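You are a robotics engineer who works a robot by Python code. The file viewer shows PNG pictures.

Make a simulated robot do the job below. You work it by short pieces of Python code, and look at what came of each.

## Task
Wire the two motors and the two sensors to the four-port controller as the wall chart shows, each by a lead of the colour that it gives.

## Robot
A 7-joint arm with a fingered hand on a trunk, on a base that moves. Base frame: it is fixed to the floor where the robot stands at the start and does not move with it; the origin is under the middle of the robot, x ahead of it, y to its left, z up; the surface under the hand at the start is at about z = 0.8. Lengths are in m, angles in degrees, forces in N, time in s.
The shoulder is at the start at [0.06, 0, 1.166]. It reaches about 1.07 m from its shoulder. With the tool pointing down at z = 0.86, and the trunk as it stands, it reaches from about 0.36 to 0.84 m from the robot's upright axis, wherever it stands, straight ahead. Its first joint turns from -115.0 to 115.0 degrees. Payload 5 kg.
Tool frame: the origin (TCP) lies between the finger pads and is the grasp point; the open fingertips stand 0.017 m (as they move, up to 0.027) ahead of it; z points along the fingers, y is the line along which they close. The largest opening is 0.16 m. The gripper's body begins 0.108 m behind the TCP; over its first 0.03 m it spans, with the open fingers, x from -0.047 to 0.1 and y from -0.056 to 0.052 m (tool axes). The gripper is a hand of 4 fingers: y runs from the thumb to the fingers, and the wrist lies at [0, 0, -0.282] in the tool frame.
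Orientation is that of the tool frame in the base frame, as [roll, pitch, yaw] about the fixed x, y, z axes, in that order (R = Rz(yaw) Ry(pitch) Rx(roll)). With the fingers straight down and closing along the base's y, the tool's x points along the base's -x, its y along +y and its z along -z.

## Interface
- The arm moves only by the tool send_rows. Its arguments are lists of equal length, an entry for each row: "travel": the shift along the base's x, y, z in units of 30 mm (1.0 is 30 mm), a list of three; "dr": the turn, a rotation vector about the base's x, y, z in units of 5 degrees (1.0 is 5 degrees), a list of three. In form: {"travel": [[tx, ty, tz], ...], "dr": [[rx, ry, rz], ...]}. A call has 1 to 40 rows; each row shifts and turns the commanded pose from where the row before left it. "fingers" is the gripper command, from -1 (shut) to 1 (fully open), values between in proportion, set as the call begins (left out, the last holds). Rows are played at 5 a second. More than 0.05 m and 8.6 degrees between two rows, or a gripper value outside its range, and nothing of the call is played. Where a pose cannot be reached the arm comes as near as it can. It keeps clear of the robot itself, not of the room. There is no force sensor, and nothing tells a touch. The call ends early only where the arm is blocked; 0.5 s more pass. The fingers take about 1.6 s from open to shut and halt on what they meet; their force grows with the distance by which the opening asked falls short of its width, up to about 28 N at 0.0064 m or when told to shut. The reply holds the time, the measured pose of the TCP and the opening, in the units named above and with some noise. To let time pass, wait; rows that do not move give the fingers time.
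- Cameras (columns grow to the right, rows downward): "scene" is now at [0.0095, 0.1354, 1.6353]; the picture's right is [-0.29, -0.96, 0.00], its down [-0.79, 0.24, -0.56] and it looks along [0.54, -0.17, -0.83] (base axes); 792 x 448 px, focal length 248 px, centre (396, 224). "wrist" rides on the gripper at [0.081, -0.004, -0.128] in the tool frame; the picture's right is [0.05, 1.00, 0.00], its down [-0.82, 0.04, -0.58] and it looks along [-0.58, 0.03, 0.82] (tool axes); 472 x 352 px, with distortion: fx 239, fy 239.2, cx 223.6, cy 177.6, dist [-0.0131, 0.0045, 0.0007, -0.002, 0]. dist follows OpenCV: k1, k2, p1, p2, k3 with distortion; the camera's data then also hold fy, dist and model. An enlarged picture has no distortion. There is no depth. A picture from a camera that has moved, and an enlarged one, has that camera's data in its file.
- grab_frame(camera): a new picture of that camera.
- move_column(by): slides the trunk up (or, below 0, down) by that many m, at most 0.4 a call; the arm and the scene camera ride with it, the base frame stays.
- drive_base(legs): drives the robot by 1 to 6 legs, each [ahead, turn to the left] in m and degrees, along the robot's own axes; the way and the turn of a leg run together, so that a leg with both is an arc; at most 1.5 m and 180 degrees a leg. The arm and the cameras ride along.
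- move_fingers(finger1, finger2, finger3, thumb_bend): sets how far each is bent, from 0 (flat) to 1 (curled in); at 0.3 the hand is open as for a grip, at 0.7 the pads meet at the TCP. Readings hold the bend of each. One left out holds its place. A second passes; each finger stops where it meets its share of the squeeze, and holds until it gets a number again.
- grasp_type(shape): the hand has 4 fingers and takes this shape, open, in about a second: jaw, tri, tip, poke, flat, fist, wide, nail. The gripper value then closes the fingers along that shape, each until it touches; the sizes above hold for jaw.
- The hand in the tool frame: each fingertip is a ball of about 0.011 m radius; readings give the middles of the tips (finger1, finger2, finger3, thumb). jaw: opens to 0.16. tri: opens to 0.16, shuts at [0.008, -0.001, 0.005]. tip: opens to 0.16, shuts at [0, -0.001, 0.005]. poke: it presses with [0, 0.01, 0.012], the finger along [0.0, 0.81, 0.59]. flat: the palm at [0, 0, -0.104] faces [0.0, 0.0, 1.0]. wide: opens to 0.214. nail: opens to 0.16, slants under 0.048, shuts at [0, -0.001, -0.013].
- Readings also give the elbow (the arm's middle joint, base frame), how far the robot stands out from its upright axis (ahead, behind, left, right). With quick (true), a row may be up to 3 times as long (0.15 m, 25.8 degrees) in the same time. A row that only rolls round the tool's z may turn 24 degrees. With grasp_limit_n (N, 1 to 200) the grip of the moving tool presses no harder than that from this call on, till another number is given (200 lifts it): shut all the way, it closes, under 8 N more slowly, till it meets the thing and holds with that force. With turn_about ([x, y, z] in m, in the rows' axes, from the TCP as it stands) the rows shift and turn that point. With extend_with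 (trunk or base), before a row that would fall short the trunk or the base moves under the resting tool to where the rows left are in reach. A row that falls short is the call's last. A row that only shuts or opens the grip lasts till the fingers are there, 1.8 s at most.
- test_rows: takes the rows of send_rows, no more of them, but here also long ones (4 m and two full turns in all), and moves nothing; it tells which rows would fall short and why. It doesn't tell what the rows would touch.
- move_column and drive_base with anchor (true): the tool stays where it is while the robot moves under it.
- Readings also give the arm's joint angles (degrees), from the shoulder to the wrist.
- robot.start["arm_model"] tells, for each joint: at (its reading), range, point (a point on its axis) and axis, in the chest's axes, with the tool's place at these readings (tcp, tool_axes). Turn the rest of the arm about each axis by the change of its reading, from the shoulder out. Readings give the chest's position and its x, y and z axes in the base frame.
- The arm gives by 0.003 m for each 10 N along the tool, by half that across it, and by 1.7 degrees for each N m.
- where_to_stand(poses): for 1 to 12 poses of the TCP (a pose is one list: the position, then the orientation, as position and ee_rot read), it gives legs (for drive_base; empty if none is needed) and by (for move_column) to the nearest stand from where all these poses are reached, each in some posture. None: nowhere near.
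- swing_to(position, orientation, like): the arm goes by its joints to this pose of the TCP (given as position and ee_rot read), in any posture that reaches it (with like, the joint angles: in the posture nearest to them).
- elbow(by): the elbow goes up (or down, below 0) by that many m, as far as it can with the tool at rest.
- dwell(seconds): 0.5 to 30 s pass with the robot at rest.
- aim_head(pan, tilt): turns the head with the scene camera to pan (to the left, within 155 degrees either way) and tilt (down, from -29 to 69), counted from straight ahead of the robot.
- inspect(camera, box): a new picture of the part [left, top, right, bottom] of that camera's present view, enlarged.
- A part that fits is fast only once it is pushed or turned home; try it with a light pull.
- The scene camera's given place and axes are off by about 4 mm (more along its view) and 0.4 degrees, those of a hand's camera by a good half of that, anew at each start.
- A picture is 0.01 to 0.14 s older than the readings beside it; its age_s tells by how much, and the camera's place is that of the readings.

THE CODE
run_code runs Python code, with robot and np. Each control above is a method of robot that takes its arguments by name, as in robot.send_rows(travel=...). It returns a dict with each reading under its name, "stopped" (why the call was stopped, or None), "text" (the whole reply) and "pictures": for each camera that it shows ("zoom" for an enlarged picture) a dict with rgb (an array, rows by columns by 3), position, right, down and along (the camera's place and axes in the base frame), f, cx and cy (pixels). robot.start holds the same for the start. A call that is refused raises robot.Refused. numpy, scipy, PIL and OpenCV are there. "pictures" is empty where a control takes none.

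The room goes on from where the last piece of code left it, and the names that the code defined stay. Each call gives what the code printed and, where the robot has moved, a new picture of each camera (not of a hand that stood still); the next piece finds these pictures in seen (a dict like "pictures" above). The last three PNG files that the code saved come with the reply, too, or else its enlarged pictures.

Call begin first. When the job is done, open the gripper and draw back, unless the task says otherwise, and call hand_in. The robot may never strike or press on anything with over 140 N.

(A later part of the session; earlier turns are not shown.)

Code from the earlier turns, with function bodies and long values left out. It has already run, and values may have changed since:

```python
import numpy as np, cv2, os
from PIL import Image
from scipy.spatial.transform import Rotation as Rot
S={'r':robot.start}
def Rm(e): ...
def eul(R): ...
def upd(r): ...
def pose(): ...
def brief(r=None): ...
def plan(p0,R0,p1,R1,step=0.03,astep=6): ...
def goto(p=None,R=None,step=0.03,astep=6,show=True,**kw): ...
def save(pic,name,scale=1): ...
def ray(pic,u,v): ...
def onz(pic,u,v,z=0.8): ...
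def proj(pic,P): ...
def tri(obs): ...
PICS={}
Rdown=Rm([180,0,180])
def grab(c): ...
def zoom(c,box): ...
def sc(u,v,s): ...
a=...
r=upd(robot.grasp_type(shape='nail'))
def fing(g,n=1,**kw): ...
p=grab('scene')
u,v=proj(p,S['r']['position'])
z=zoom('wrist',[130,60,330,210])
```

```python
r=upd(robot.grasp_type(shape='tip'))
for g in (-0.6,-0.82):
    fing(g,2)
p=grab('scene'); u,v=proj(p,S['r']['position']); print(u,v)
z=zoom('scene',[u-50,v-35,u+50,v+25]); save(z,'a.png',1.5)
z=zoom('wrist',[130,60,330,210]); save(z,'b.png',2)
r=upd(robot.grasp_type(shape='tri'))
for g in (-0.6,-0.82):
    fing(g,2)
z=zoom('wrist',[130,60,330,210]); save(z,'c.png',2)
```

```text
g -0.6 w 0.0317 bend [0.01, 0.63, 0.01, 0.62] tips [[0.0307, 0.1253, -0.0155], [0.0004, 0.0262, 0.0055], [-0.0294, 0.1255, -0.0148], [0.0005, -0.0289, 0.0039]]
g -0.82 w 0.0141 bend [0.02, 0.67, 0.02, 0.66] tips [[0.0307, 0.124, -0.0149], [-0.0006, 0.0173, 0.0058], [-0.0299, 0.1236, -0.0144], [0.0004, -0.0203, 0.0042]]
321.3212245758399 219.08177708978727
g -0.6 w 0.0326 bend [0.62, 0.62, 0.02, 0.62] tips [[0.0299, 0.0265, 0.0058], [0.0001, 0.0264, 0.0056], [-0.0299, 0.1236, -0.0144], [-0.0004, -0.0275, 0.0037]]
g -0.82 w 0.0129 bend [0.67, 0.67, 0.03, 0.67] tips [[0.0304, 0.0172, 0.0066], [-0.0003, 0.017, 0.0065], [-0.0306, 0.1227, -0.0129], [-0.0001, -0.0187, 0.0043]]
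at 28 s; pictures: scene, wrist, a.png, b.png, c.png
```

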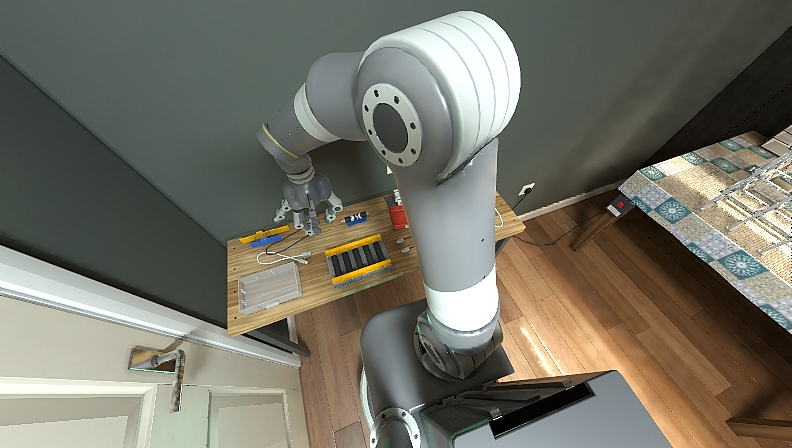

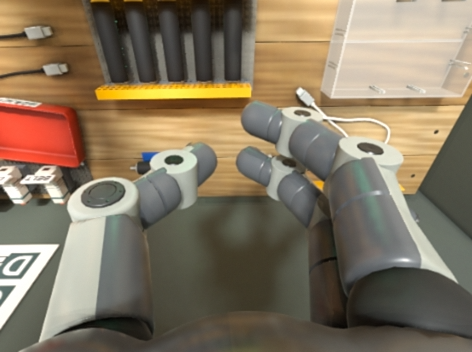

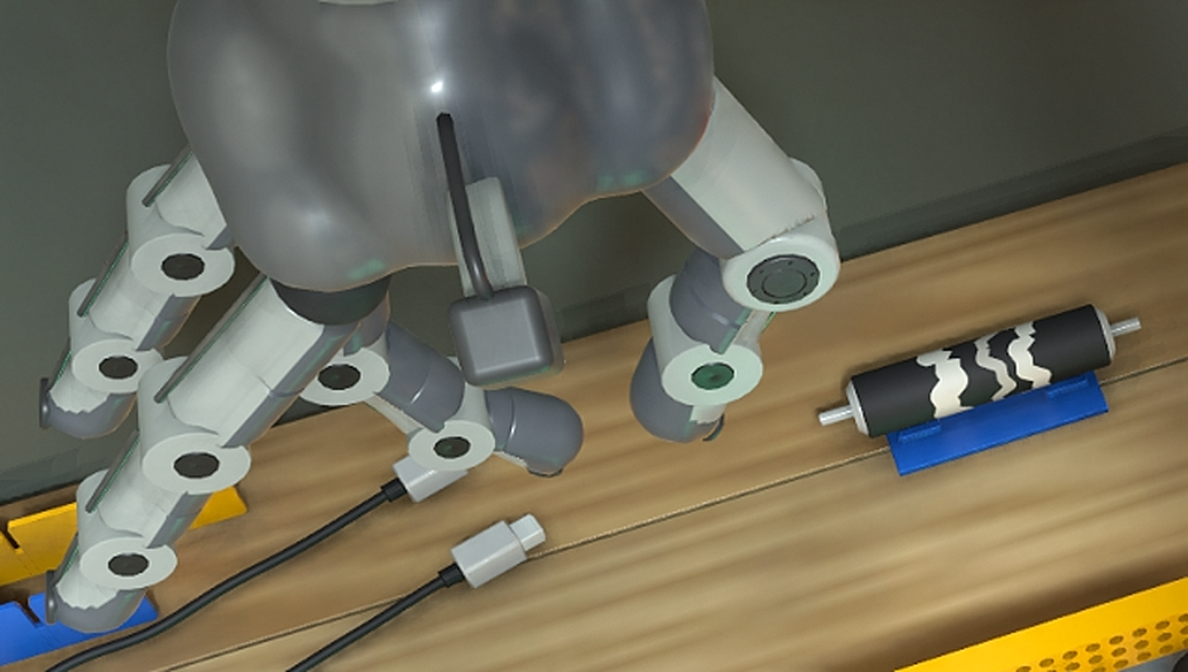

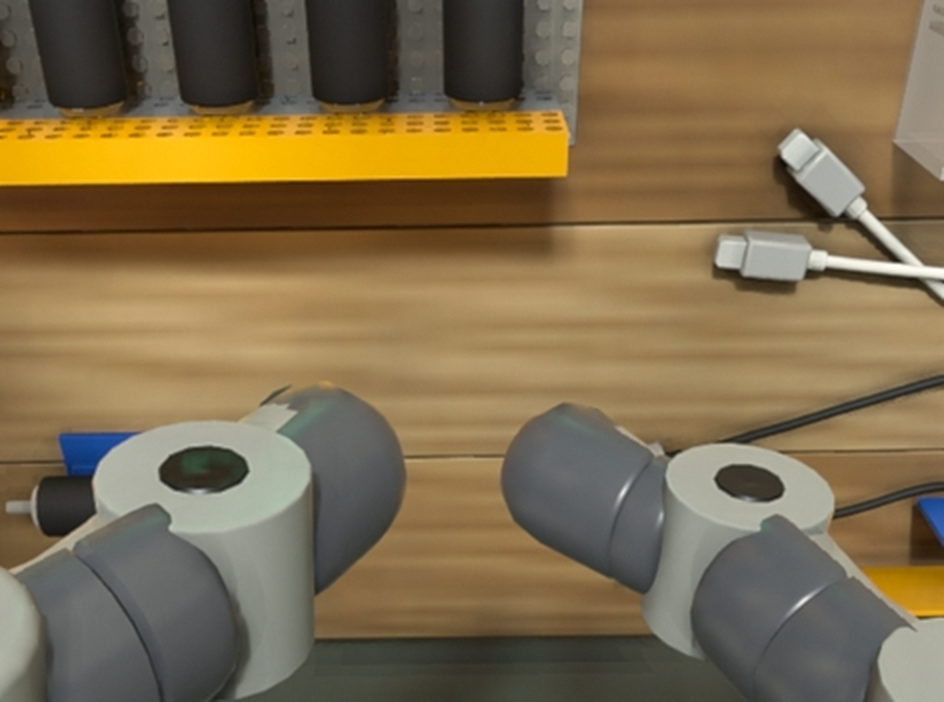

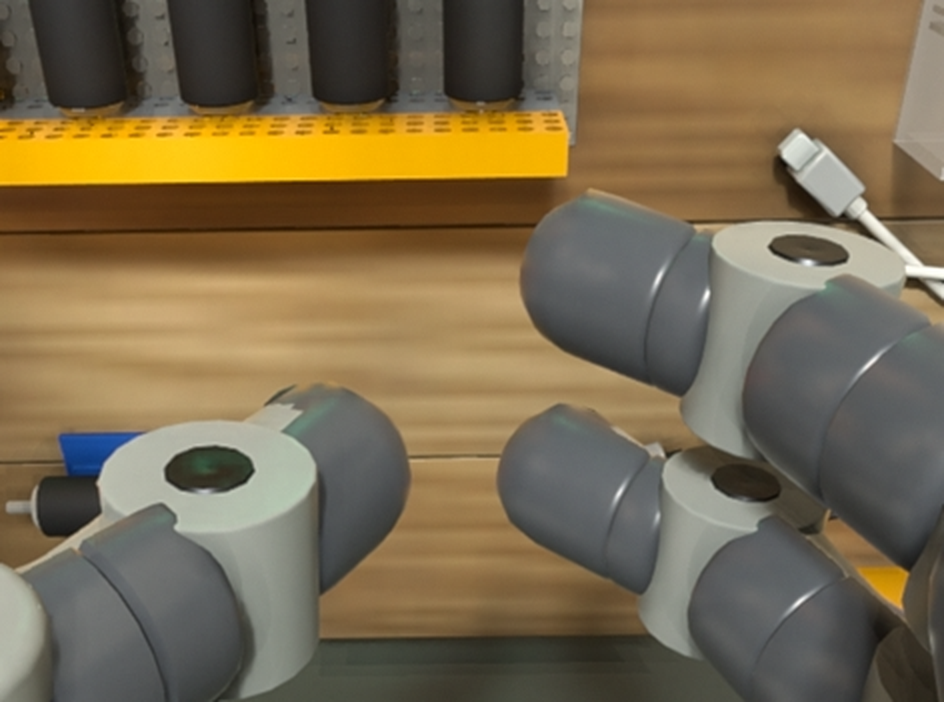

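```python
r=upd(robot.grasp_type(shape='tip')); fing(-0.75,2)
P=[];C=[]
for i in range(8):
    p=grab('wrist'); P.append(S['r']['position']+S['r']['ee_rot']); C.append(np.r_[p['position'],p['along'],p['right']])
print(np.array(P)); print(np.array(C))
for b in (0.0,0.15,0.3,0.45,0.6,0.8,0.9,1.0):
    r=upd(robot.move_fingers(finger1=b,finger3=b)); print(b,r['bend'],r['fingertips'],r['grip_width'])
p=grab('scene'); u,v=proj(p,S['r']['position'])
z=zoom('scene',[u-50,v-35,u+50,v+25]); save(z,'a.png',1.5)
```

```text
g -0.75 w 0.0203 bend [0.03, 0.65, 0.02, 0.65] tips [[0.0306, 0.1218, -0.0116], [0.0007, 0.0195, 0.0051], [-0.0306, 0.1227, -0.0129], [-0.0003, -0.0212, 0.0033]]
[[   0.469     0.22      1.0498 -179.9      -0.3    -179.9   ]
 [   0.469     0.22      1.0498 -179.9      -0.3    -179.9   ]
 [   0.469     0.22      1.0498 -179.9      -0.3    -179.9   ]
 [   0.469     0.22      1.0498 -179.9      -0.3    -179.9   ]
 [   0.469     0.22      1.0498 -179.9      -0.3    -179.9   ]
 [   0.469     0.22      1.0498 -179.9      -0.3    -179.9   ]
 [   0.469     0.22      1.0498 -179.9      -0.3    -179.9   ]
 [   0.469     0.22      1.0498 -179.9      -0.3    -179.9   ]]
[[ 0.3881  0.2157  1.177   0.5728  0.0268 -0.8192 -0.0533  0.9986 -0.0046]
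 [ 0.3881  0.2157  1.177   0.5728  0.0268 -0.8192 -0.0533  0.9986 -0.0046]
 [ 0.3881  0.2157  1.177   0.5728  0.0268 -0.8192 -0.0533  0.9986 -0.0046]
 [ 0.3881  0.2157  1.177   0.5728  0.0268 -0.8192 -0.0533  0.9986 -0.0046]
 [ 0.3881  0.2157  1.177   0.5728  0.0268 -0.8192 -0.0533  0.9986 -0.0046]
 [ 0.3881  0.2157  1.177   0.5728  0.0268 -0.8192 -0.0533  0.9986 -0.0046]
 [ 0.3881  0.2157  1.177   0.5728  0.0268 -0.8192 -0.0533  0.9986 -0.0046]
 [ 0.3881  0.2157  1.177   0.5728  0.0268 -0.8192 -0.0533  0.9986 -0.0046]]
0.0 [0.01, 0.65, 0.01, 0.65] [[0.0296, 0.1231, -0.0143], [0.0007, 0.0195, 0.0051], [-0.0301, 0.1234, -0.014], [-0.0003, -0.0212, 0.0033]] 0.1348
0.15 [0.16, 0.65, 0.1, 0.65] [[0.0302, 0.1091, -0.0026], [0.0007, 0.0195, 0.0051], [-0.03, 0.1134, -0.006], [-0.0003, -0.0212, 0.0033]] 0.12
0.3 [0.3, 0.65, 0.25, 0.65] [[0.0305, 0.0905, 0.0059], [0.0007, 0.0195, 0.0051], [-0.029, 0.096, 0.0037], [-0.0003, -0.0212, 0.0033]] 0.1022
0.45 [0.39, 0.65, 0.37, 0.65] [[0.0295, 0.0714, 0.0081], [0.0007, 0.0195, 0.0051], [-0.0305, 0.0766, 0.0078], [-0.0003, -0.0212, 0.0033]] 0.0839
0.6 [0.6, 0.65, 0.59, 0.65] [[0.0301, 0.0304, 0.0076], [0.0007, 0.0195, 0.0051], [-0.0301, 0.0314, 0.0069], [-0.0003, -0.0212, 0.0033]] 0.0465
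0.8 [0.79, 0.65, 0.79, 0.65] [[0.0294, -0.0082, -0.0086], [0.0007, 0.0195, 0.0051], [-0.0303, -0.0084, -0.0092], [-0.0003, -0.0212, 0.0033]] 0.021
0.9 [0.89, 0.65, 0.89, 0.65] [[0.0296, -0.0203, -0.029], [0.0007, 0.0195, 0.0051], [-0.0296, -0.0213, -0.0293], [-0.0003, -0.0212, 0.0033]] 0.0303
1.0 [1.0, 0.65, 1.0, 0.37] [[0.0299, -0.0267, -0.0517], [0.0007, 0.0195, 0.0051], [-0.0299, -0.0247, -0.0514], [-0.0005, -0.0229, 0.0035]] 0.0484
at 42 s; pictures: scene, wrist, a.png
```

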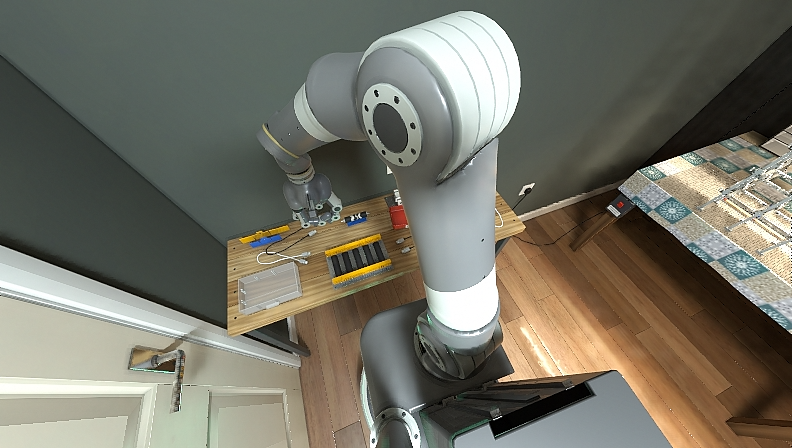

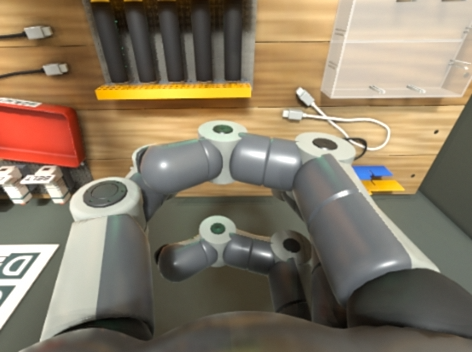

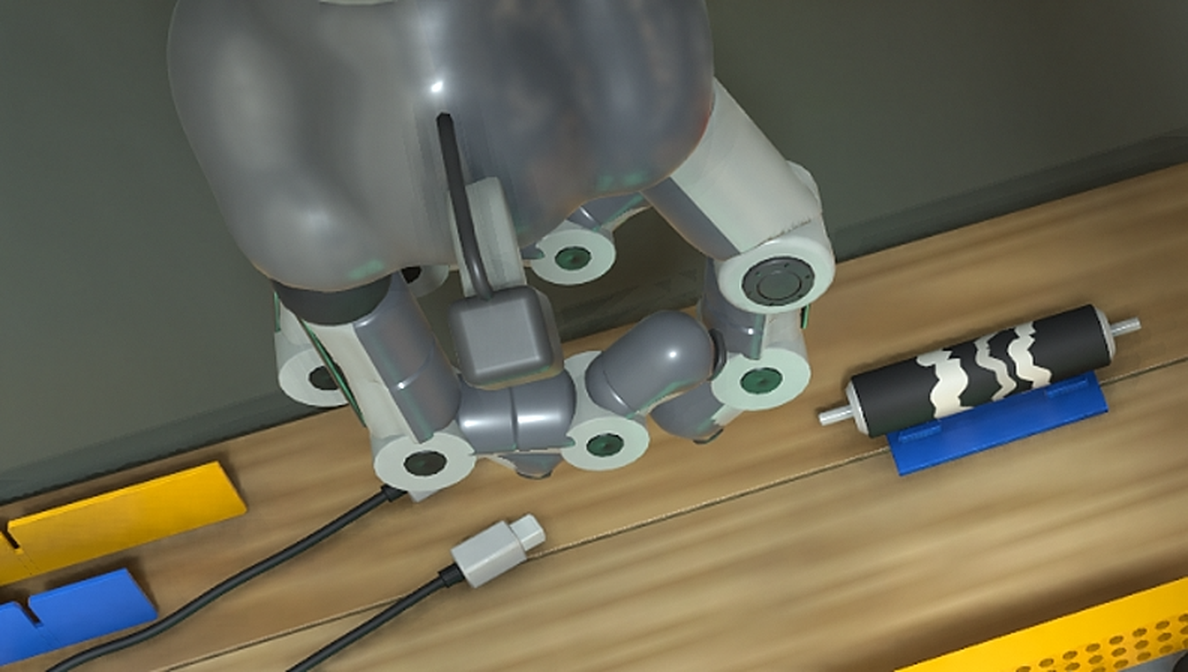

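```python
def Rt(yaw=0,pitch=0,roll=0):
    return Rot.from_euler('z',yaw,degrees=True).as_matrix()@Rot.from_euler('y',-pitch,degrees=True).as_matrix()@Rot.from_euler('x',roll,degrees=True).as_matrix()@Rdown
PICS['hand_curl_s']=z
r=upd(robot.grasp_type(shape='tip'))
def test(p,R):
    p0,R0=pose(); t,d=plan(p0,R0,p,R,0.08,12)
    r=robot.test_rows(travel=t,dr=d); print(r['text'][:600])
test([0.52,-0.27,0.96],Rt(4,20))
r=goto([0.50,-0.1,1.0],Rt(4,20))
r=goto([0.55,-0.27,0.94],Rt(4,20))
p=grab('wrist'); PICS['v1']=p
```

```text
every row is in reach
fingertips at the last pose, as now bent (base frame): [[0.48, -0.152, 0.96], [0.516, -0.179, 0.956], [0.536, -0.148, 0.981], [0.528, -0.359, 0.957]]
t 45.9 pos [0.5014, -0.1019, 1.0013] rot [-179.9, 20.2, -176.0] w 0.1599 stop None J [14.8, 6.4, -2.8, 134.5, 14.8, 24.9, -136.3] elbow [0.1377, -0.024, 1.5448]
t 47.9 pos [0.5512, -0.2678, 0.9392] rot [-179.8, 20.2, -176.0] w 0.1599 stop None J [40.7, 27.1, 6.9, 115.8, 17.5, 26.8, -157.1] elbow [0.2204, -0.1345, 1.4926]
at 48 s; pictures: scene, wrist
```

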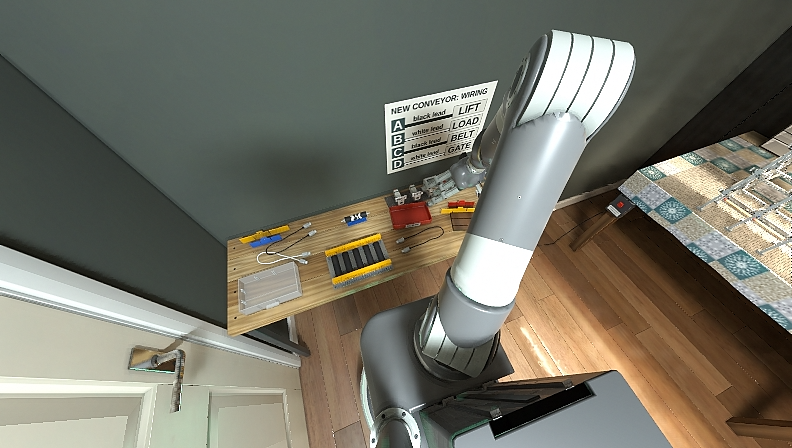

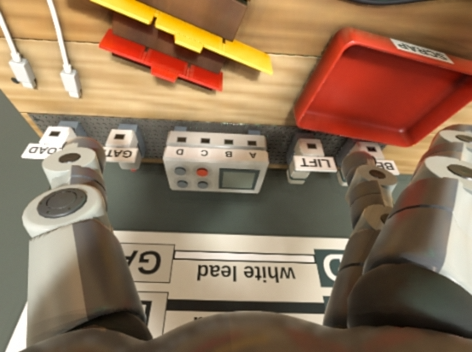

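```python
def zat(c,P,w=80,base=None):
    base=base or grab(c)
    u,v=proj(base,P); H,W=base['rgb'].shape[:2]; h=w*H/W
    l=min(max(u-w/2,0),W-w); t=min(max(v-h/2,0),H-h)
    z=zoom(c,[round(l),round(t),round(l+w),round(t+h)])
    z['tcp']=np.array(S['r']['position']); z['R']=Rm(S['r']['ee_rot']); z['tips']=np.array(S['r']['fingertips'])
    return z
PORT={'BELT':[0.6286,-0.0771,0.8285],'LIFT':[0.6342,-0.1519,0.828],'A':[0.6399,-0.2249,0.8275],'B':[0.6427,-0.2532,0.8271],'C':[0.6451,-0.2814,0.8265],'D':[0.6475,-0.3096,0.8258],'GATE':[0.652,-0.383,0.827],'LOAD':[0.657,-0.458,0.827]}
z=zat('wrist',[0.644,-0.267,0.83],110); PICS['v1c']=z; save(z,'a.png',2)
z=zat('wrist',[0.634,-0.152,0.83],80); PICS['v1l']=z; save(z,'b.png',2)
z=zat('wrist',[0.56,-0.32,0.83],200); PICS['v1r']=z; save(z,'c.png',2)
```

```text
at 48 s; pictures: a.png, b.png, c.png
```

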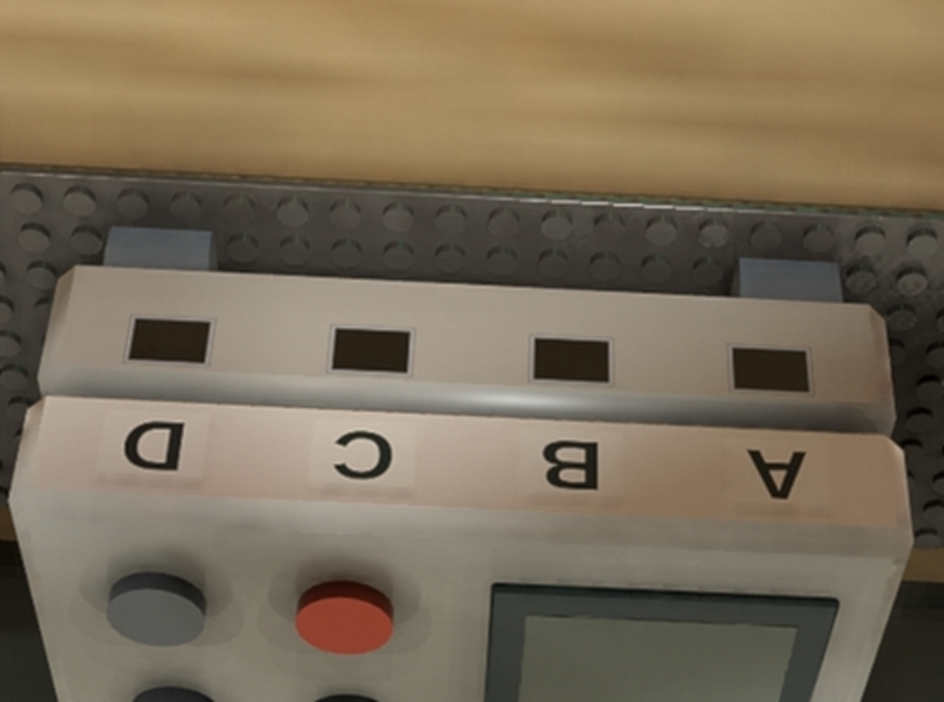

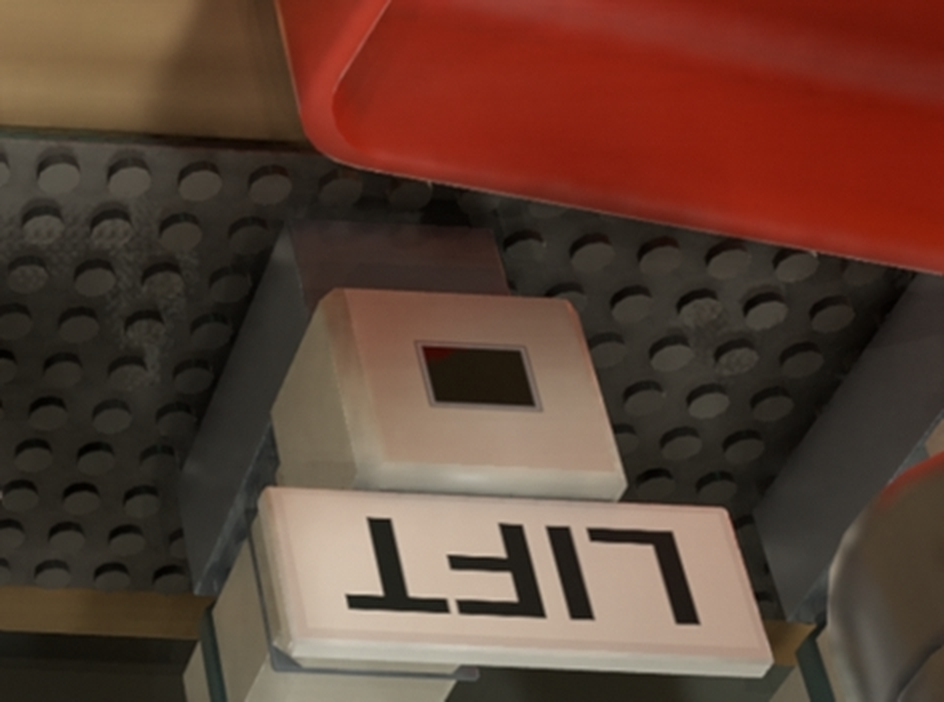

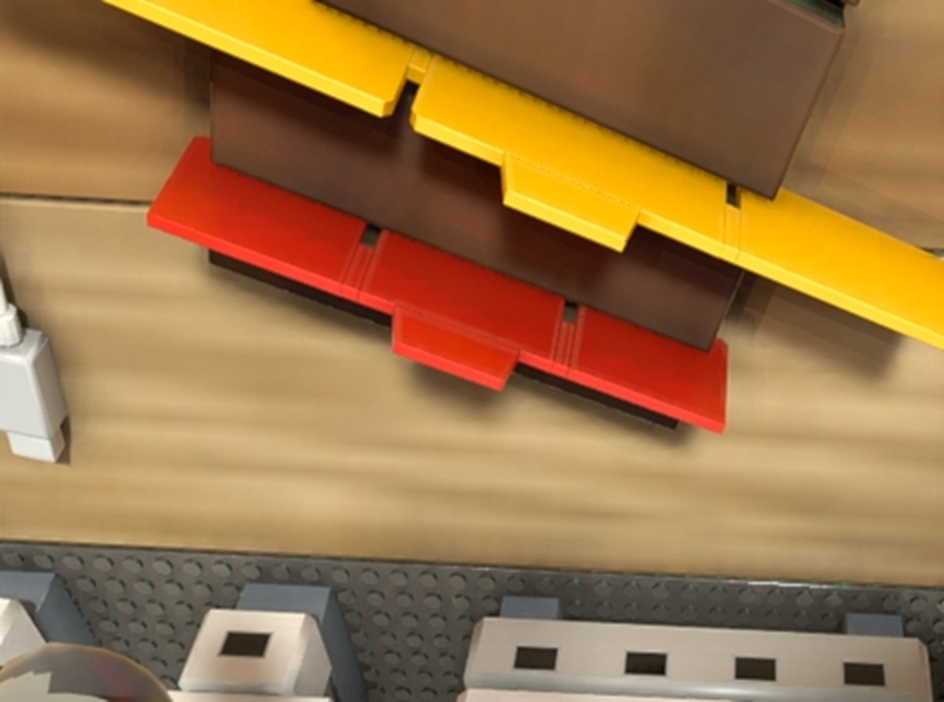

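```python
r=goto([0.50,-0.05,1.05],Rt(0,0))
for i,(pan,tilt) in enumerate([(-90,60),(-155,55),(120,60)]):
    r=upd(robot.aim_head(pan=pan,tilt=tilt)); p=grab('scene'); PICS['room%d'%i]=p; save(p,'room%d.png'%i,1.3)
print(r['text'])
```

```text
t 50.3 pos [0.4973, -0.0453, 1.0505] rot [-179.8, 0.0, 179.8] w 0.1599 stop None J [5.5, 9.8, -0.5, 117.8, -16.6, 61.5, -112.4] elbow [0.1612, -0.0112, 1.5421]
clock: 58.1
position: [0.4974, -0.0452, 1.0502]
ee_rot: [-179.9, -0.1, 179.8]
grip_width: 0.1599
shape: tip
bend: [0.01, 0.3, 0.02, 0.3]
fingertips: [[0.0301, 0.1258, -0.0155], [0.0008, 0.0908, 0.007], [-0.0302, 0.1245, -0.0148], [-0.0006, -0.0923, 0.0039]]
joint angles: [5.5, 9.9, -0.5, 117.7, -16.5, 61.5, -112.6]
elbow: [0.1653, -0.0097, 1.5396]
trunk travel left (down, up): [-0.775, 0.215]
robot x, y, heading: [0.0028, -0.0008, -0.2]
stands out: [0.559, 0.302, 0.345, 0.345]
chest position: [-0.0002, -0.0006, 1.165]
chest axes: [[1.0, 0.0, -0.0001], [0.0, 1.0, 0.0], [0.0001, 0.0, 1.0]]
head pan, tilt: [120.0, 60.1]
at 58 s; pictures: scene, wrist, room0.png, room1.png, room2.png
```

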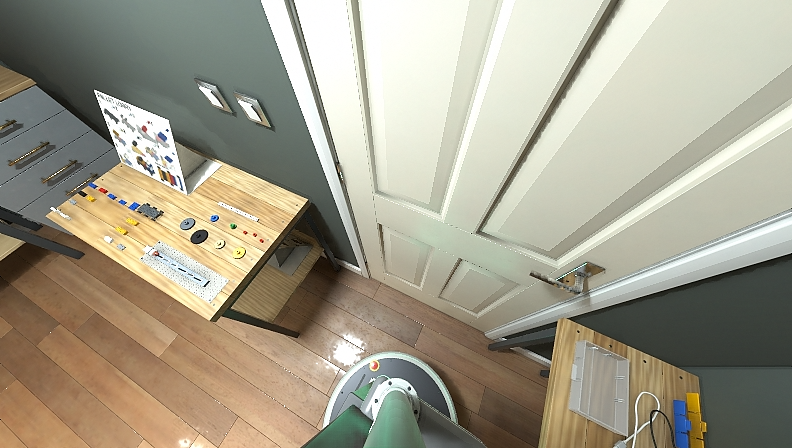

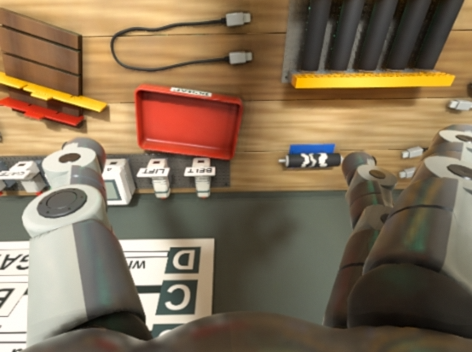

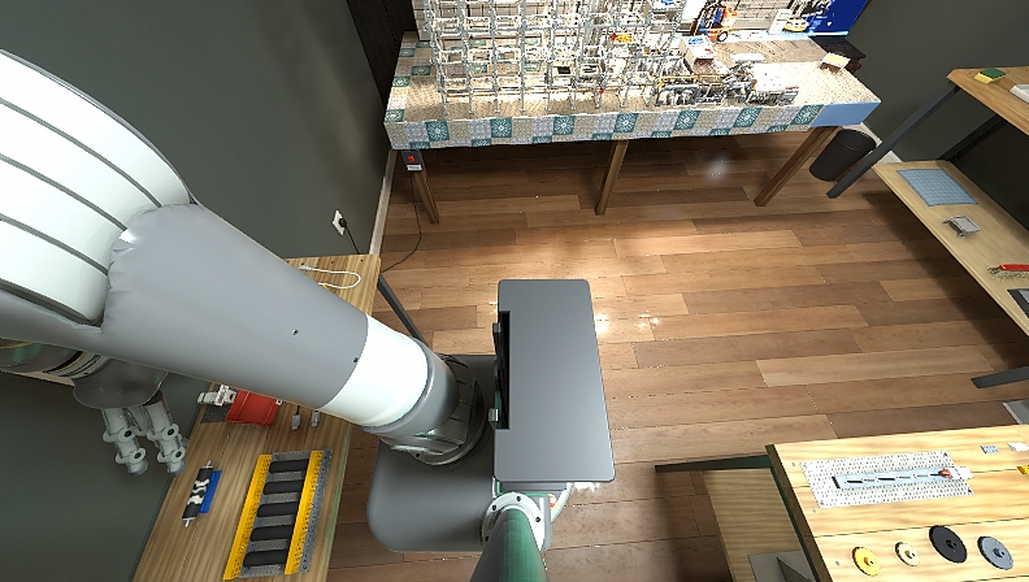

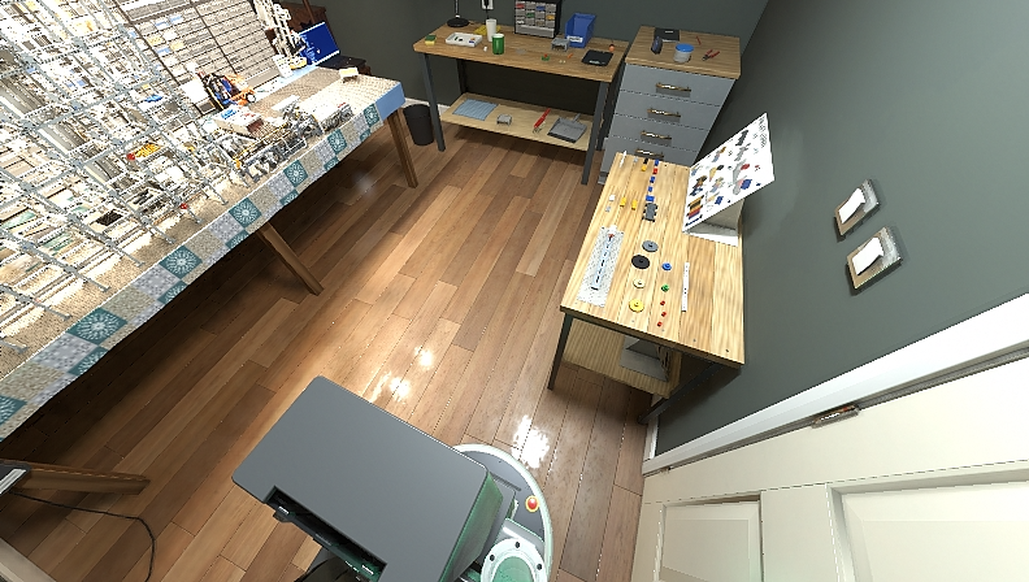

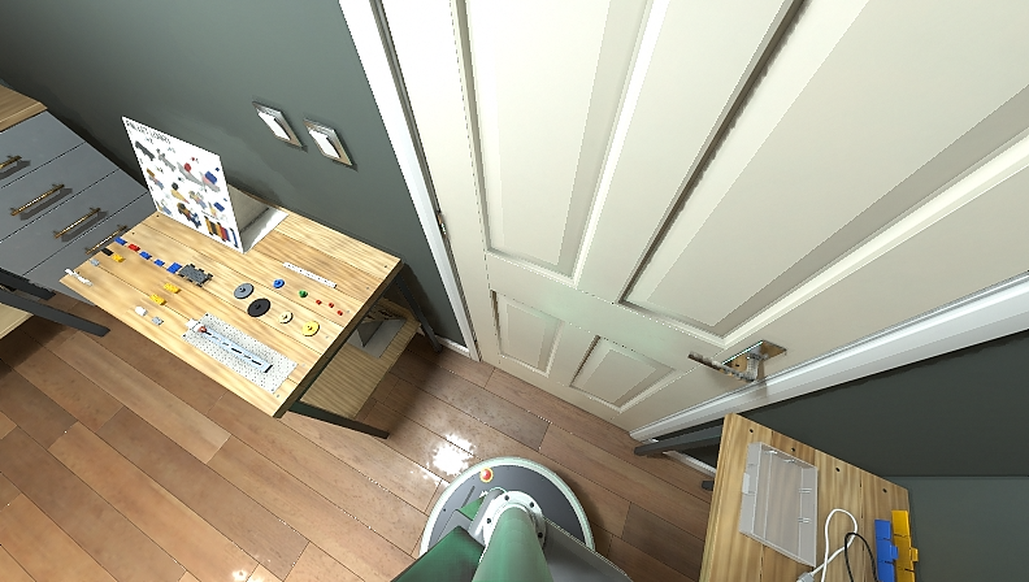

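```python
r=upd(robot.aim_head(pan=-10,tilt=56))
r=goto([0.45,0.0,1.08],Rt(0,0))
r=upd(robot.drive_base(legs=[[-0.08,0],[0,40],[-0.24,0],[0,-80],[0.28,0],[0,44]]))
print(r['text'])
```

```text
t 61.6 pos [0.4494, -0.0021, 1.0812] rot [-179.8, 0.1, 179.8] w 0.1599 stop None J [2.2, 0.2, 2.0, 124.2, -17.9, 65.1, -107.8] elbow [0.1012, -0.0027, 1.5509]
clock: 72.9
position: [0.3918, -0.3134, 1.0802]
ee_rot: [179.9, -0.2, -176.9]
grip_width: 0.1599
shape: tip
bend: [0.01, 0.3, 0.02, 0.3]
fingertips: [[0.0301, 0.1258, -0.0155], [0.0008, 0.0908, 0.007], [-0.0302, 0.1245, -0.0148], [-0.0006, -0.0923, 0.0039]]
joint angles: [2.3, 0.3, 2.0, 124.2, -17.6, 65.1, -108.1]
elbow: [0.0466, -0.3293, 1.5522]
trunk travel left (down, up): [-0.775, 0.215]
robot x, y, heading: [-0.0589, -0.3404, 2.9]
stands out: [0.506, 0.302, 0.345, 0.345]
chest position: [-0.0565, -0.3352, 1.1656]
chest axes: [[0.9986, 0.0536, 0.0], [-0.0536, 0.9986, 0.0], [0.0, 0.0, 1.0]]
head pan, tilt: [-10.0, 56.1]
at 73 s; pictures: scene, wrist
```

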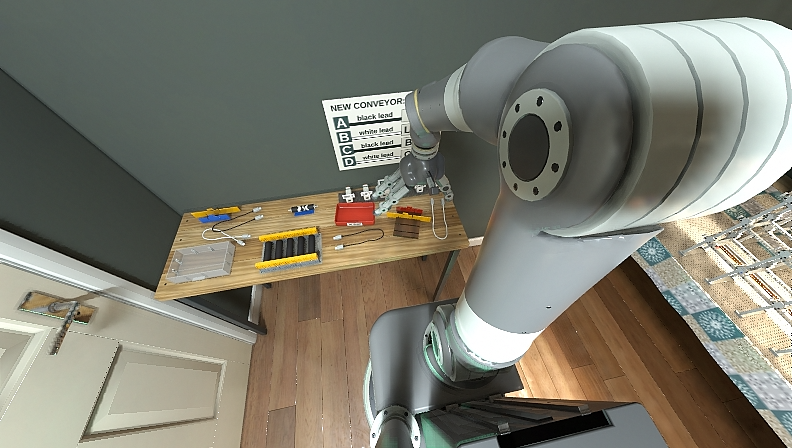

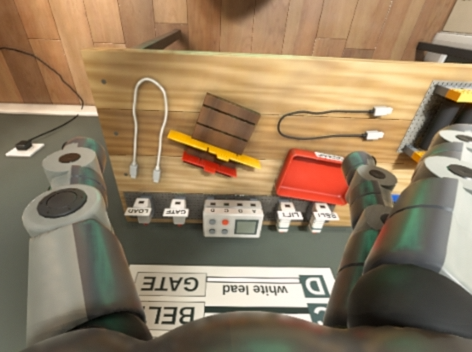

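```python
def settle(t=0.5): return upd(robot.dwell(seconds=t))
def look_pose(P,dist,R):
    # TCP such that the camera axis passes P at dist
    cam=np.array([0.081,-0.004,-0.128]); al=np.array([-0.58,0.03,0.82]); al/=np.linalg.norm(al)
    return np.array(P)-R@(cam+al*dist)
CAL=[]
views=[([0.644,-0.267,0.83],0.27,Rt(4,20)),([0.644,-0.267,0.83],0.30,Rt(-30,25)),([0.65,-0.40,0.83],0.27,Rt(4,25)),([0.65,-0.40,0.83],0.30,Rt(35,20)),
       ([0.644,-0.267,0.83],0.30,Rt(40,20)),([0.644,-0.267,0.83],0.28,Rt(4,0)),([0.632,-0.12,0.83],0.27,Rt(4,20)),([0.632,-0.12,0.83],0.30,Rt(40,20)),([0.632,-0.12,0.83],0.30,Rt(-25,15))]
for P,d,R in views:
    p=look_pose(P,d,R); p=p+R@np.array([0.0,0,0]); print(p)
```

```text
[ 0.5426 -0.2782  0.8912]
[ 0.5264 -0.2048  0.8969]
[ 0.5437 -0.4115  0.8821]
[ 0.5492 -0.4767  0.9082]
[ 0.5502 -0.3521  0.9082]
[ 0.5639 -0.277   0.9305]
[ 0.5306 -0.1312  0.8912]
[ 0.5382 -0.2051  0.9082]
[ 0.5218 -0.0741  0.919 ]
at 73 s; pictures: none, as the robot has not moved
```

```python
for nm,(a_,b_) in dict(yt1=((541,474),(504,205)),yt2=((598,491),(624,250)),rt1=((483,549),(393,351)),rt2=((536,565),(500,388)),r1=((374,504),(148,222)),r2=((643,587),(723,431)),blk=((665,476),(777,197)),blk2=((618,603),(678,427))).items():
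    print(nm,tri([(PICS['z9'],*sc(*a_,2)),(PICS['v1r'],*sc(*b_,2))]))
def calview(P,d,R,zmin=0.925):
    p=look_pose(P,d,R)
    while p[2]<zmin: d+=0.005; p=look_pose(P,d,R)
    r=goto(p,R); settle(0.5)
    base=grab('wrist'); out=[]
    for grp in (['A','B','C','D'],['BELT'],['LIFT'],['GATE'],['LOAD']):
        c=np.mean([PORT[k] for k in grp],axis=0); u,v=proj(base,c)
        if 115<u<340 and 20<v<300:
            z=zat('wrist',c,100 if len(grp)>1 else 78,base); z['grp']=grp; z['view']=len(CAL); out.append(z)
    CAL.append(out); return out
for P,d,R in views: calview(P,d,R)
ims=[z['rgb'] for o in CAL for z in o]; print(len(ims))
def sheet(ims,name,cols=4,s=0.7):
    ims=[cv2.resize(np.asarray(i).astype(np.uint8),None,fx=s,fy=s,interpolation=cv2.INTER_AREA if s<1 else cv2.INTER_CUBIC) for i in ims]
    h=max(i.shape[0] for i in ims);w=max(i.shape[1] for i in ims);rows=-(-len(ims)//cols)
    o=np.zeros((rows*h,cols*w,3),np.uint8)
    for k,i in enumerate(ims): o[k//cols*h:k//cols*h+i.shape[0],k%cols*w:k%cols*w+i.shape[1]]=i
    Image.fromarray(o).save(name)
sheet(ims,'a.png',5,0.6)
```

```text
yt1 (array([ 0.526 , -0.3108,  0.8441]), [0.0008604641320843543, 0.0008604641320844241])
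yt2 (array([ 0.5296, -0.2904,  0.8471]), [0.00025548287883788974, 0.0002554828788379966])
rt1 (array([ 0.555 , -0.3319,  0.8442]), [0.00048717997355206754, 0.00048717997355211666])
rt2 (array([ 0.5592, -0.3122,  0.8459]), [1.0106044088851893e-05, 1.0106044089074842e-05])
r1 (array([ 0.5433, -0.3743,  0.8334]), [0.00021917268892157894, 0.00021917268892166644])
r2 (array([ 0.5701, -0.2698,  0.8356]), [0.0004656754751113637, 0.0004656754751113366])
blk (array([ 0.5315, -0.2643,  0.8187]), [9.582690644215903e-05, 9.582690644214548e-05])
blk2 (array([ 0.5876, -0.2782,  0.8116]), [5.776037028523693e-05, 5.776037028528496e-05])
t 75.0 pos [0.4954, -0.2855, 0.9244] rot [180.0, 20.1, -176.1] w 0.1599 stop None J [-2.8, 20.4, 0.3, 130.8, -8.1, 10.0, -85.0] elbow [0.1754, -0.3134, 1.5156]
t 77.1 pos [0.4778, -0.178, 0.9282] rot [-179.8, 25.1, 150.1] w 0.1599 stop None J [-60.9, 29.8, -38.5, 125.4, -17.9, 21.3, -22.7] elbow [0.1211, -0.1465, 1.4842]
t 80.5 pos [0.4671, -0.4179, 0.9259] rot [-179.9, 24.9, -176.1] w 0.1599 stop None J [46.0, 20.4, 29.8, 137.4, -49.1, 2.3, -63.1] elbow [0.1389, -0.4286, 1.5171]
t 82.8 pos [0.5281, -0.4935, 0.9271] rot [179.4, 20.2, -144.8] w 0.1599 stop None J [76.5, 48.9, 61.1, 113.0, -53.8, 41.0, -127.7] elbow [0.1231, -0.6174, 1.4059]
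t 84.8 pos [0.5315, -0.3675, 0.9252] rot [-179.7, 19.7, -140.3] w 0.1599 stop None J [63.0, 43.8, 59.0, 118.9, -55.0, 34.0, -112.3] elbow [0.1732, -0.5584, 1.4326]
t 87.2 pos [0.5663, -0.2774, 0.9324] rot [179.9, 0.1, -175.6] w 0.1599 stop None J [29.9, 43.7, 44.2, 99.2, -53.6, 61.6, -78.3] elbow [0.2756, -0.4383, 1.4257]
t 89.4 pos [0.4807, -0.1379, 0.9229] rot [179.6, 20.0, -176.1] w 0.1599 stop None J [7.5, 27.4, 34.7, 126.1, -71.9, 28.0, -17.7] elbow [0.2108, -0.3268, 1.4953]
t 91.6 pos [0.5171, -0.2224, 0.9269] rot [-179.7, 19.7, -140.1] w 0.1599 stop None J [43.5, 38.4, 55.7, 122.7, -60.6, 28.3, -85.6] elbow [0.2191, -0.4751, 1.4569]
t 94.8 pos [0.5155, -0.0657, 0.9266] rot [179.9, 15.0, 155.3] w 0.1599 stop None J [-4.8, 37.9, 33.1, 105.3, -63.2, 52.1, -8.2] elbow [0.2629, -0.2769, 1.4495]
30
at 95 s; pictures: scene, wrist, a.png
```

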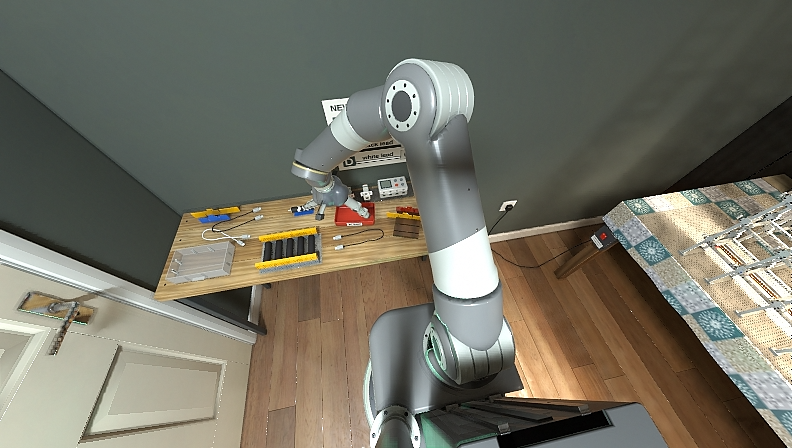

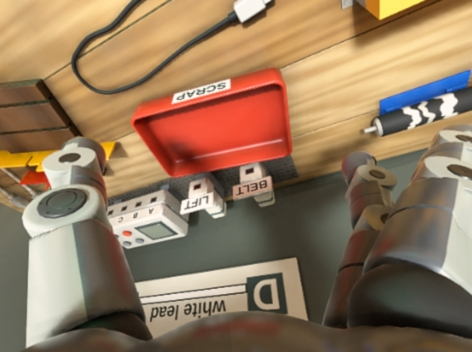

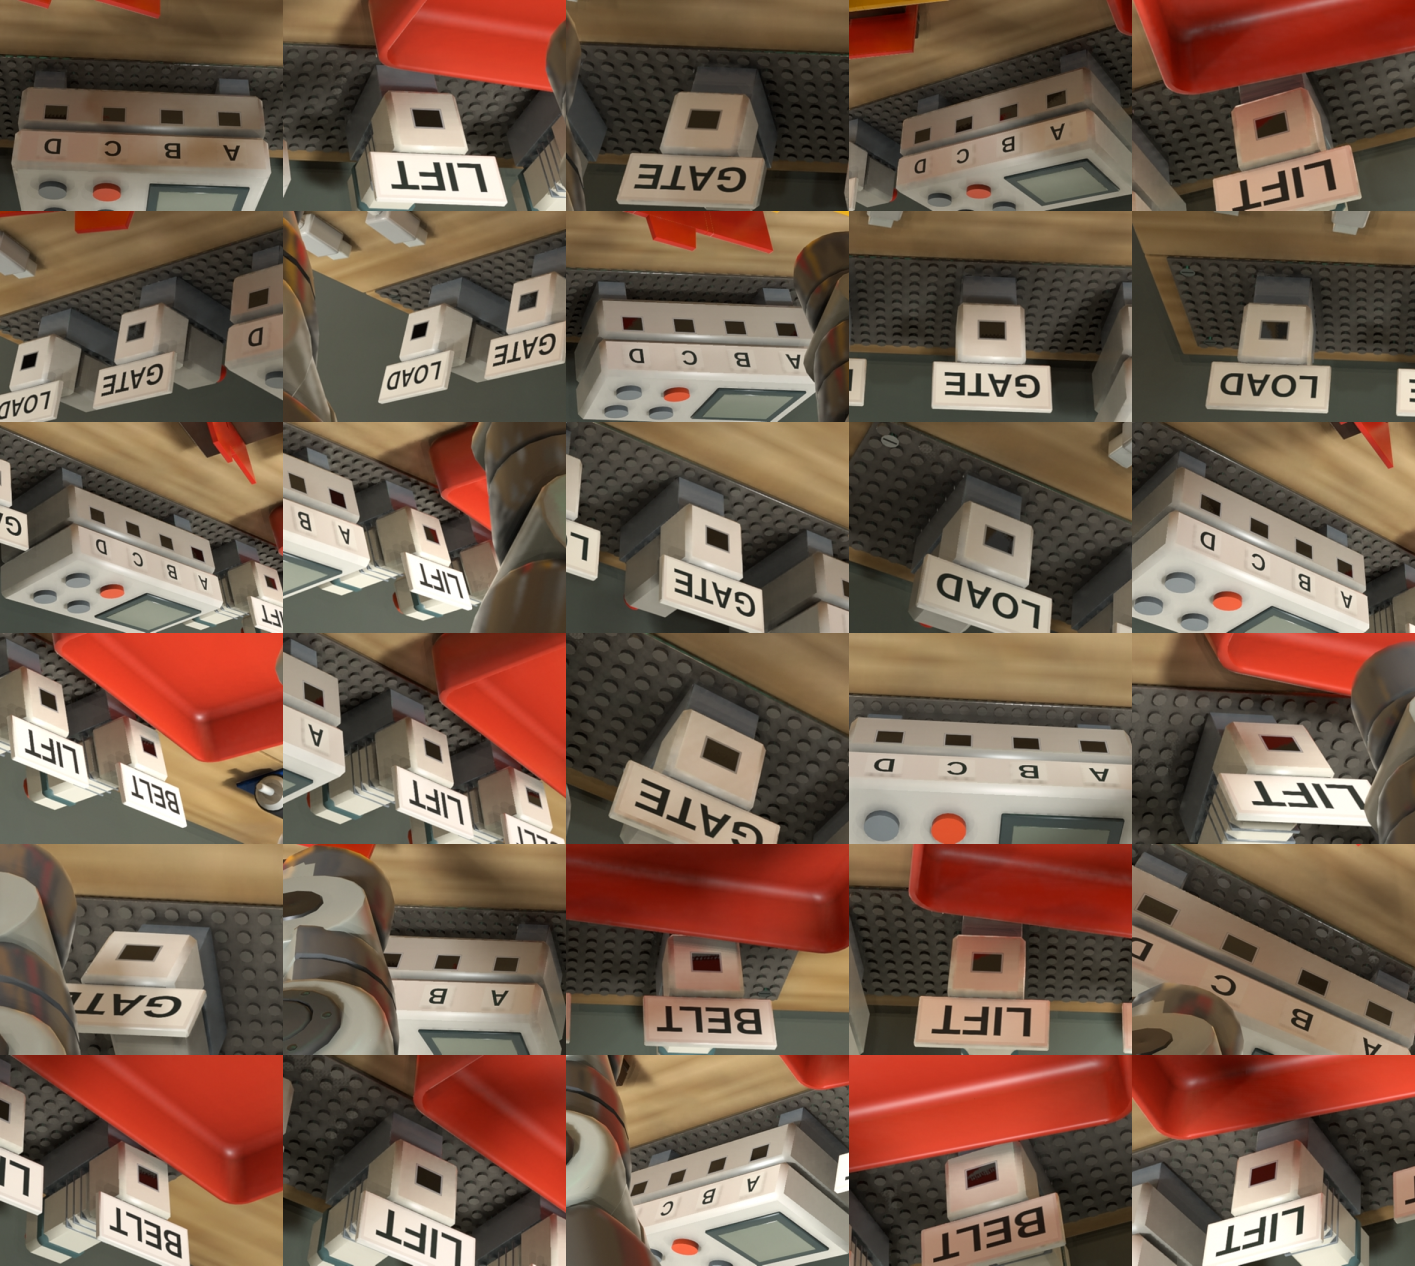

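```python
from scipy.optimize import least_squares
from scipy import ndimage as ndi
def port_quad(P,head=4.0,w=0.011,h=0.009):
    t=np.array([-np.sin(np.radians(head)),np.cos(np.radians(head)),0]);up=np.array([0,0,1.]);P=np.array(P)
    return np.array([P+t*w/2+up*h/2,P-t*w/2+up*h/2,P-t*w/2-up*h/2,P+t*w/2-up*h/2])
def detect(z,P,tol=1.2):
    q=np.array([proj(z,x) for x in port_quad(P)]); c=q.mean(0); A=cv2.contourArea(q.astype(np.float32)); rad=np.abs(q-c).max()
    H,W=z['rgb'].shape[:2]
    if not(rad<c[0]<W-rad and rad<c[1]<H-rad): return None
    g=np.asarray(z['rgb']).astype(np.float32)[...,1]
    x0,y0=int(max(0,c[0]-2*rad)),int(max(0,c[1]-2*rad)); win=g[y0:int(c[1]+2*rad),x0:int(c[0]+2*rad)]
    k=4; wu=cv2.resize(win,None,fx=k,fy=k,interpolation=cv2.INTER_CUBIC)
    best=None
    for fr in (0.55,0.65,0.45):
        thr=np.percentile(wu,80)*fr
        lab,n=ndi.label(wu<thr)
        for i,sl in enumerate(ndi.find_objects(lab)):
            m=ndi.binary_fill_holes(lab==i+1); a=m.sum()/k/k
            if not 0.7*A<a<1.4*A: continue
            yy,xx=np.nonzero(m); cc=np.array([(xx.mean()+0.5)/k-0.5+x0,(yy.mean()+0.5)/k-0.5+y0])
            if np.linalg.norm(cc-c)>tol*rad: continue
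            # refine threshold: midway between inside and surrounding
            ring=ndi.binary_dilation(m,iterations=10)&~ndi.binary_dilation(m,iterations=6); ins=ndi.binary_erosion(m,iterations=8)
            t2=(np.median(wu[ring])+np.median(wu[ins]))/2
            m2=ndi.binary_fill_holes((wu<t2)&ndi.binary_dilation(m,iterations=5)); yy,xx=np.nonzero(m2)
            cnt=max(cv2.findContours(m2.astype(np.uint8),cv2.RETR_EXTERNAL,cv2.CHAIN_APPROX_NONE)[0],key=len)
            if cv2.contourArea(cnt)/cv2.contourArea(cv2.convexHull(cnt))<0.94: continue
            cc=np.array([(xx.mean()+0.5)/k-0.5+x0,(yy.mean()+0.5)/k-0.5+y0])
            return cc,m2.sum()/k/k/A,np.cov(xx/k,yy/k)
    return None
OBS=[]
for vi,o in enumerate(CAL):
    for z in o:
        for k in z['grp']:
            d=detect(z,PORT[k])
            if d is not None: OBS.append((vi,z,k,d[0],d[1],d[2]))
print(len(OBS),[ (o[0],o[2],round(o[4],2)) for o in OBS])
NAMES=list(PORT)
def corr(z,x,dv=None):
    # x: camera-frame rotation (rad) and translation
    C=np.array([z['right'],z['down'],z['along']]).T
    U,_,Vt=np.linalg.svd(C); C=U@Vt
    C2=C@Rot.from_rotvec(x[:3]).as_matrix(); pos=z['position']+C@x[3:6]
    if dv is not None:
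        Rv=Rot.from_rotvec(dv[:3]).as_matrix(); C2=Rv@C2; pos=z['tcp']+Rv@(pos-z['tcp'])+dv[3:]
    o=dict(z); o.update(position=pos,right=C2[:,0],down=C2[:,1],along=C2[:,2]); return o
nv=len(CAL)
def res(x):
    out=[]
    for vi,z,k,c,_,_ in OBS:
        zz=corr(z,x[:6],x[30+6*vi:36+6*vi]); i=NAMES.index(k)
        out+=list((proj(zz,x[6+3*i:9+3*i])-c)/0.5)
    dv=x[30:].reshape(-1,6)
    return np.r_[out,(dv[:,:3]/np.radians(0.1)).ravel(),(dv[:,3:]/0.0003).ravel(),x[:3]/np.radians(0.3),x[3:6]/0.003]
x0=np.r_[np.zeros(6),np.array([PORT[k] for k in NAMES]).ravel(),np.zeros(6*nv)]
sol=least_squares(res,x0,loss='soft_l1',x_scale=0.001)
x=sol.x; print('cam rot deg',np.degrees(x[:3]),'t',x[3:6]); 
cov=np.linalg.inv(sol.jac.T@sol.jac); sd=np.sqrt(np.diag(cov)); print('sd',np.degrees(sd[:3]),sd[3:6])
for i,k in enumerate(NAMES): print(k,x[6+3*i:9+3*i],sd[6+3*i:9+3*i])
print(np.round(res(x)[:2*len(OBS)]*0.5,1)); dv=x[30:].reshape(-1,6); print(np.c_[np.degrees(dv[:,:3]),dv[:,3:]*1000])
```

```text
40 [(0, 'A', np.float64(0.86)), (0, 'B', np.float64(0.86)), (0, 'C', np.float64(0.87)), (0, 'D', np.float64(0.88)), (0, 'LIFT', np.float64(0.85)), (0, 'GATE', np.float64(0.9)), (1, 'LIFT', np.float64(0.85)), (2, 'A', np.float64(0.83)), (2, 'B', np.float64(0.84)), (2, 'C', np.float64(0.84)), (2, 'D', np.float64(0.84)), (2, 'GATE', np.float64(0.87)), (2, 'LOAD', np.float64(0.88)), (3, 'A', np.float64(0.79)), (3, 'B', np.float64(0.83)), (3, 'LIFT', np.float64(0.84)), (3, 'GATE', np.float64(0.87)), (3, 'LOAD', np.float64(0.88)), (4, 'A', np.float64(0.83)), (4, 'B', np.float64(0.83)), (4, 'BELT', np.float64(0.82)), (4, 'LIFT', np.float64(0.84)), (4, 'GATE', np.float64(0.87)), (5, 'A', np.float64(0.86)), (5, 'B', np.float64(0.86)), (5, 'C', np.float64(0.87)), (5, 'D', np.float64(0.88)), (5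, 'LIFT', np.float64(0.85)), (5, 'GATE', np.float64(0.91)), (6, 'A', np.float64(0.85)), (6, 'B', np.float64(0.86)), (6, 'BELT', np.float64(0.82)), (6, 'LIFT', np.float64(0.86)), (7, 'A', np.float64(0.86)), (7, 'B', np.float64(0.86)), (7, 'C', np.float64(0.88)), (7, 'D', np.float64(0.89)), (7, 'BELT', np.float64(0.82)), (7, 'LIFT', np.float64(0.83)), (8, 'BELT', np.float64(0.84))]
cam rot deg [0.005  0.2389 0.2914] t [-0.0019 -0.0007 -0.004 ]
sd [0.1482 0.1334 0.1279] [0.001  0.0012 0.0012]
BELT [ 0.6248 -0.0787  0.837 ] [0.0007 0.0008 0.0014]
LIFT [ 0.6299 -0.1533  0.8366] [0.0005 0.0008 0.0014]
A [ 0.635  -0.2261  0.8363] [0.0005 0.0008 0.0013]
B [ 0.637  -0.254   0.8361] [0.0005 0.0008 0.0013]
C [ 0.6389 -0.282   0.836 ] [0.0006 0.0008 0.0013]
D [ 0.6408 -0.3099  0.836 ] [0.0006 0.0008 0.0013]
GATE [ 0.6458 -0.3828  0.8357] [0.0006 0.0009 0.0013]
LOAD [ 0.6519 -0.4575  0.8348] [0.0009 0.0009 0.0015]
[-0.1  0.   0.   0.1  0.1 -0.   0.  -0.1 -0.3  0.1  0.2 -0.  -0.2 -0.1
  0.2 -0.   0.2  0.   0.1 -0.   0.   0.1 -0.5 -0.  -0.  -0.1  0.  -0.
  0.  -0.  -0.1  0.   0.2  0.   0.   0.1 -0.  -0.  -0.  -0.  -0.   0.1
 -0.   0.  -0.1  0.1  0.   0.1  0.1  0.1 -0.1  0.1 -0.1  0.   0.1 -0.2
  0.  -0.   0.   0.  -0.  -0.1 -0.2  0.1  0.3  0.1 -0.1 -0.1 -0.1 -0.1
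 -0.1 -0.1  0.   0.   0.1 -0.2  0.1  0.2  0.1  0. ]
[[ 0.069  -0.0005 -0.0759  0.3127  0.0137 -0.1271]
 [-0.0666  0.2297 -0.0908 -0.2035 -0.4877 -0.2932]
 [ 0.0544  0.0655  0.0453 -0.4863 -0.0482 -0.0169]
 [ 0.0614 -0.0502  0.019   0.0227  0.4872  0.204 ]
 [ 0.021  -0.1063 -0.0705  0.3289 -0.1018  0.2049]
 [-0.0276 -0.0098  0.0801 -0.0079  0.005   0.0662]
 [ 0.0482 -0.0672  0.0193  0.1774  0.1545  0.1191]
 [-0.071   0.1604  0.0106 -0.4389 -0.3047 -0.2397]
 [ 0.0368 -0.0153  0.0496  0.0675  0.2726  0.0176]]
at 95 s; pictures: none, as the robot has not moved
```

```python
XC=x[:6].copy()
for i,k in enumerate(NAMES): PORT[k]=x[6+3*i:9+3*i].copy()
r=goto([0.52,-0.25,1.0],Rt(4,5))
r=upd(robot.move_column(by=-0.18,anchor=True)); brief()
r=upd(robot.elbow(by=0.1)); brief()
print(r['text'])
```

```text
t 97.1 pos [0.5216, -0.2512, 0.9961] rot [179.6, 5.1, -175.8] w 0.1599 stop None J [34.4, 30.5, 49.8, 110.0, -46.8, 56.3, -74.7] elbow [0.2053, -0.4208, 1.4862]
t 100.2 pos [0.5234, -0.2524, 0.9977] rot [179.8, 5.1, -176.0] w 0.1599 stop None J [41.0, 18.0, 57.4, 96.3, -40.7, 82.3, -94.8] elbow [0.1344, -0.3957, 1.3497]
t 101.2 pos [0.5233, -0.2527, 0.9972] rot [179.8, 5.1, -176.0] w 0.1599 stop None J [33.6, 15.2, 47.2, 96.2, -35.9, 81.3, -98.0] elbow [0.1307, -0.373, 1.3528]
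clock: 101.2
position: [0.5233, -0.2527, 0.9972]
ee_rot: [179.8, 5.1, -176.0]
grip_width: 0.1599
shape: tip
bend: [0.01, 0.3, 0.02, 0.3]
fingertips: [[0.0301, 0.1258, -0.0155], [0.0008, 0.0908, 0.007], [-0.0302, 0.1245, -0.0148], [-0.0006, -0.0923, 0.0039]]
joint angles: [33.6, 15.2, 47.2, 96.2, -35.9, 81.3, -98.0]
elbow: [0.1307, -0.373, 1.3528]
out of reach, approached as far as the arm can: row 1
trunk travel left (down, up): [-0.595, 0.395]
robot x, y, heading: [-0.0589, -0.3404, 2.8]
stands out: [0.622, 0.302, 0.345, 0.345]
chest position: [-0.055, -0.3369, 0.9855]
chest axes: [[0.9986, 0.0524, -0.0001], [-0.0524, 0.9986, 0.0001], [0.0001, 0.0, 1.0]]
head pan, tilt: [-10.0, 56.1]
at 101 s; pictures: scene, wrist
```

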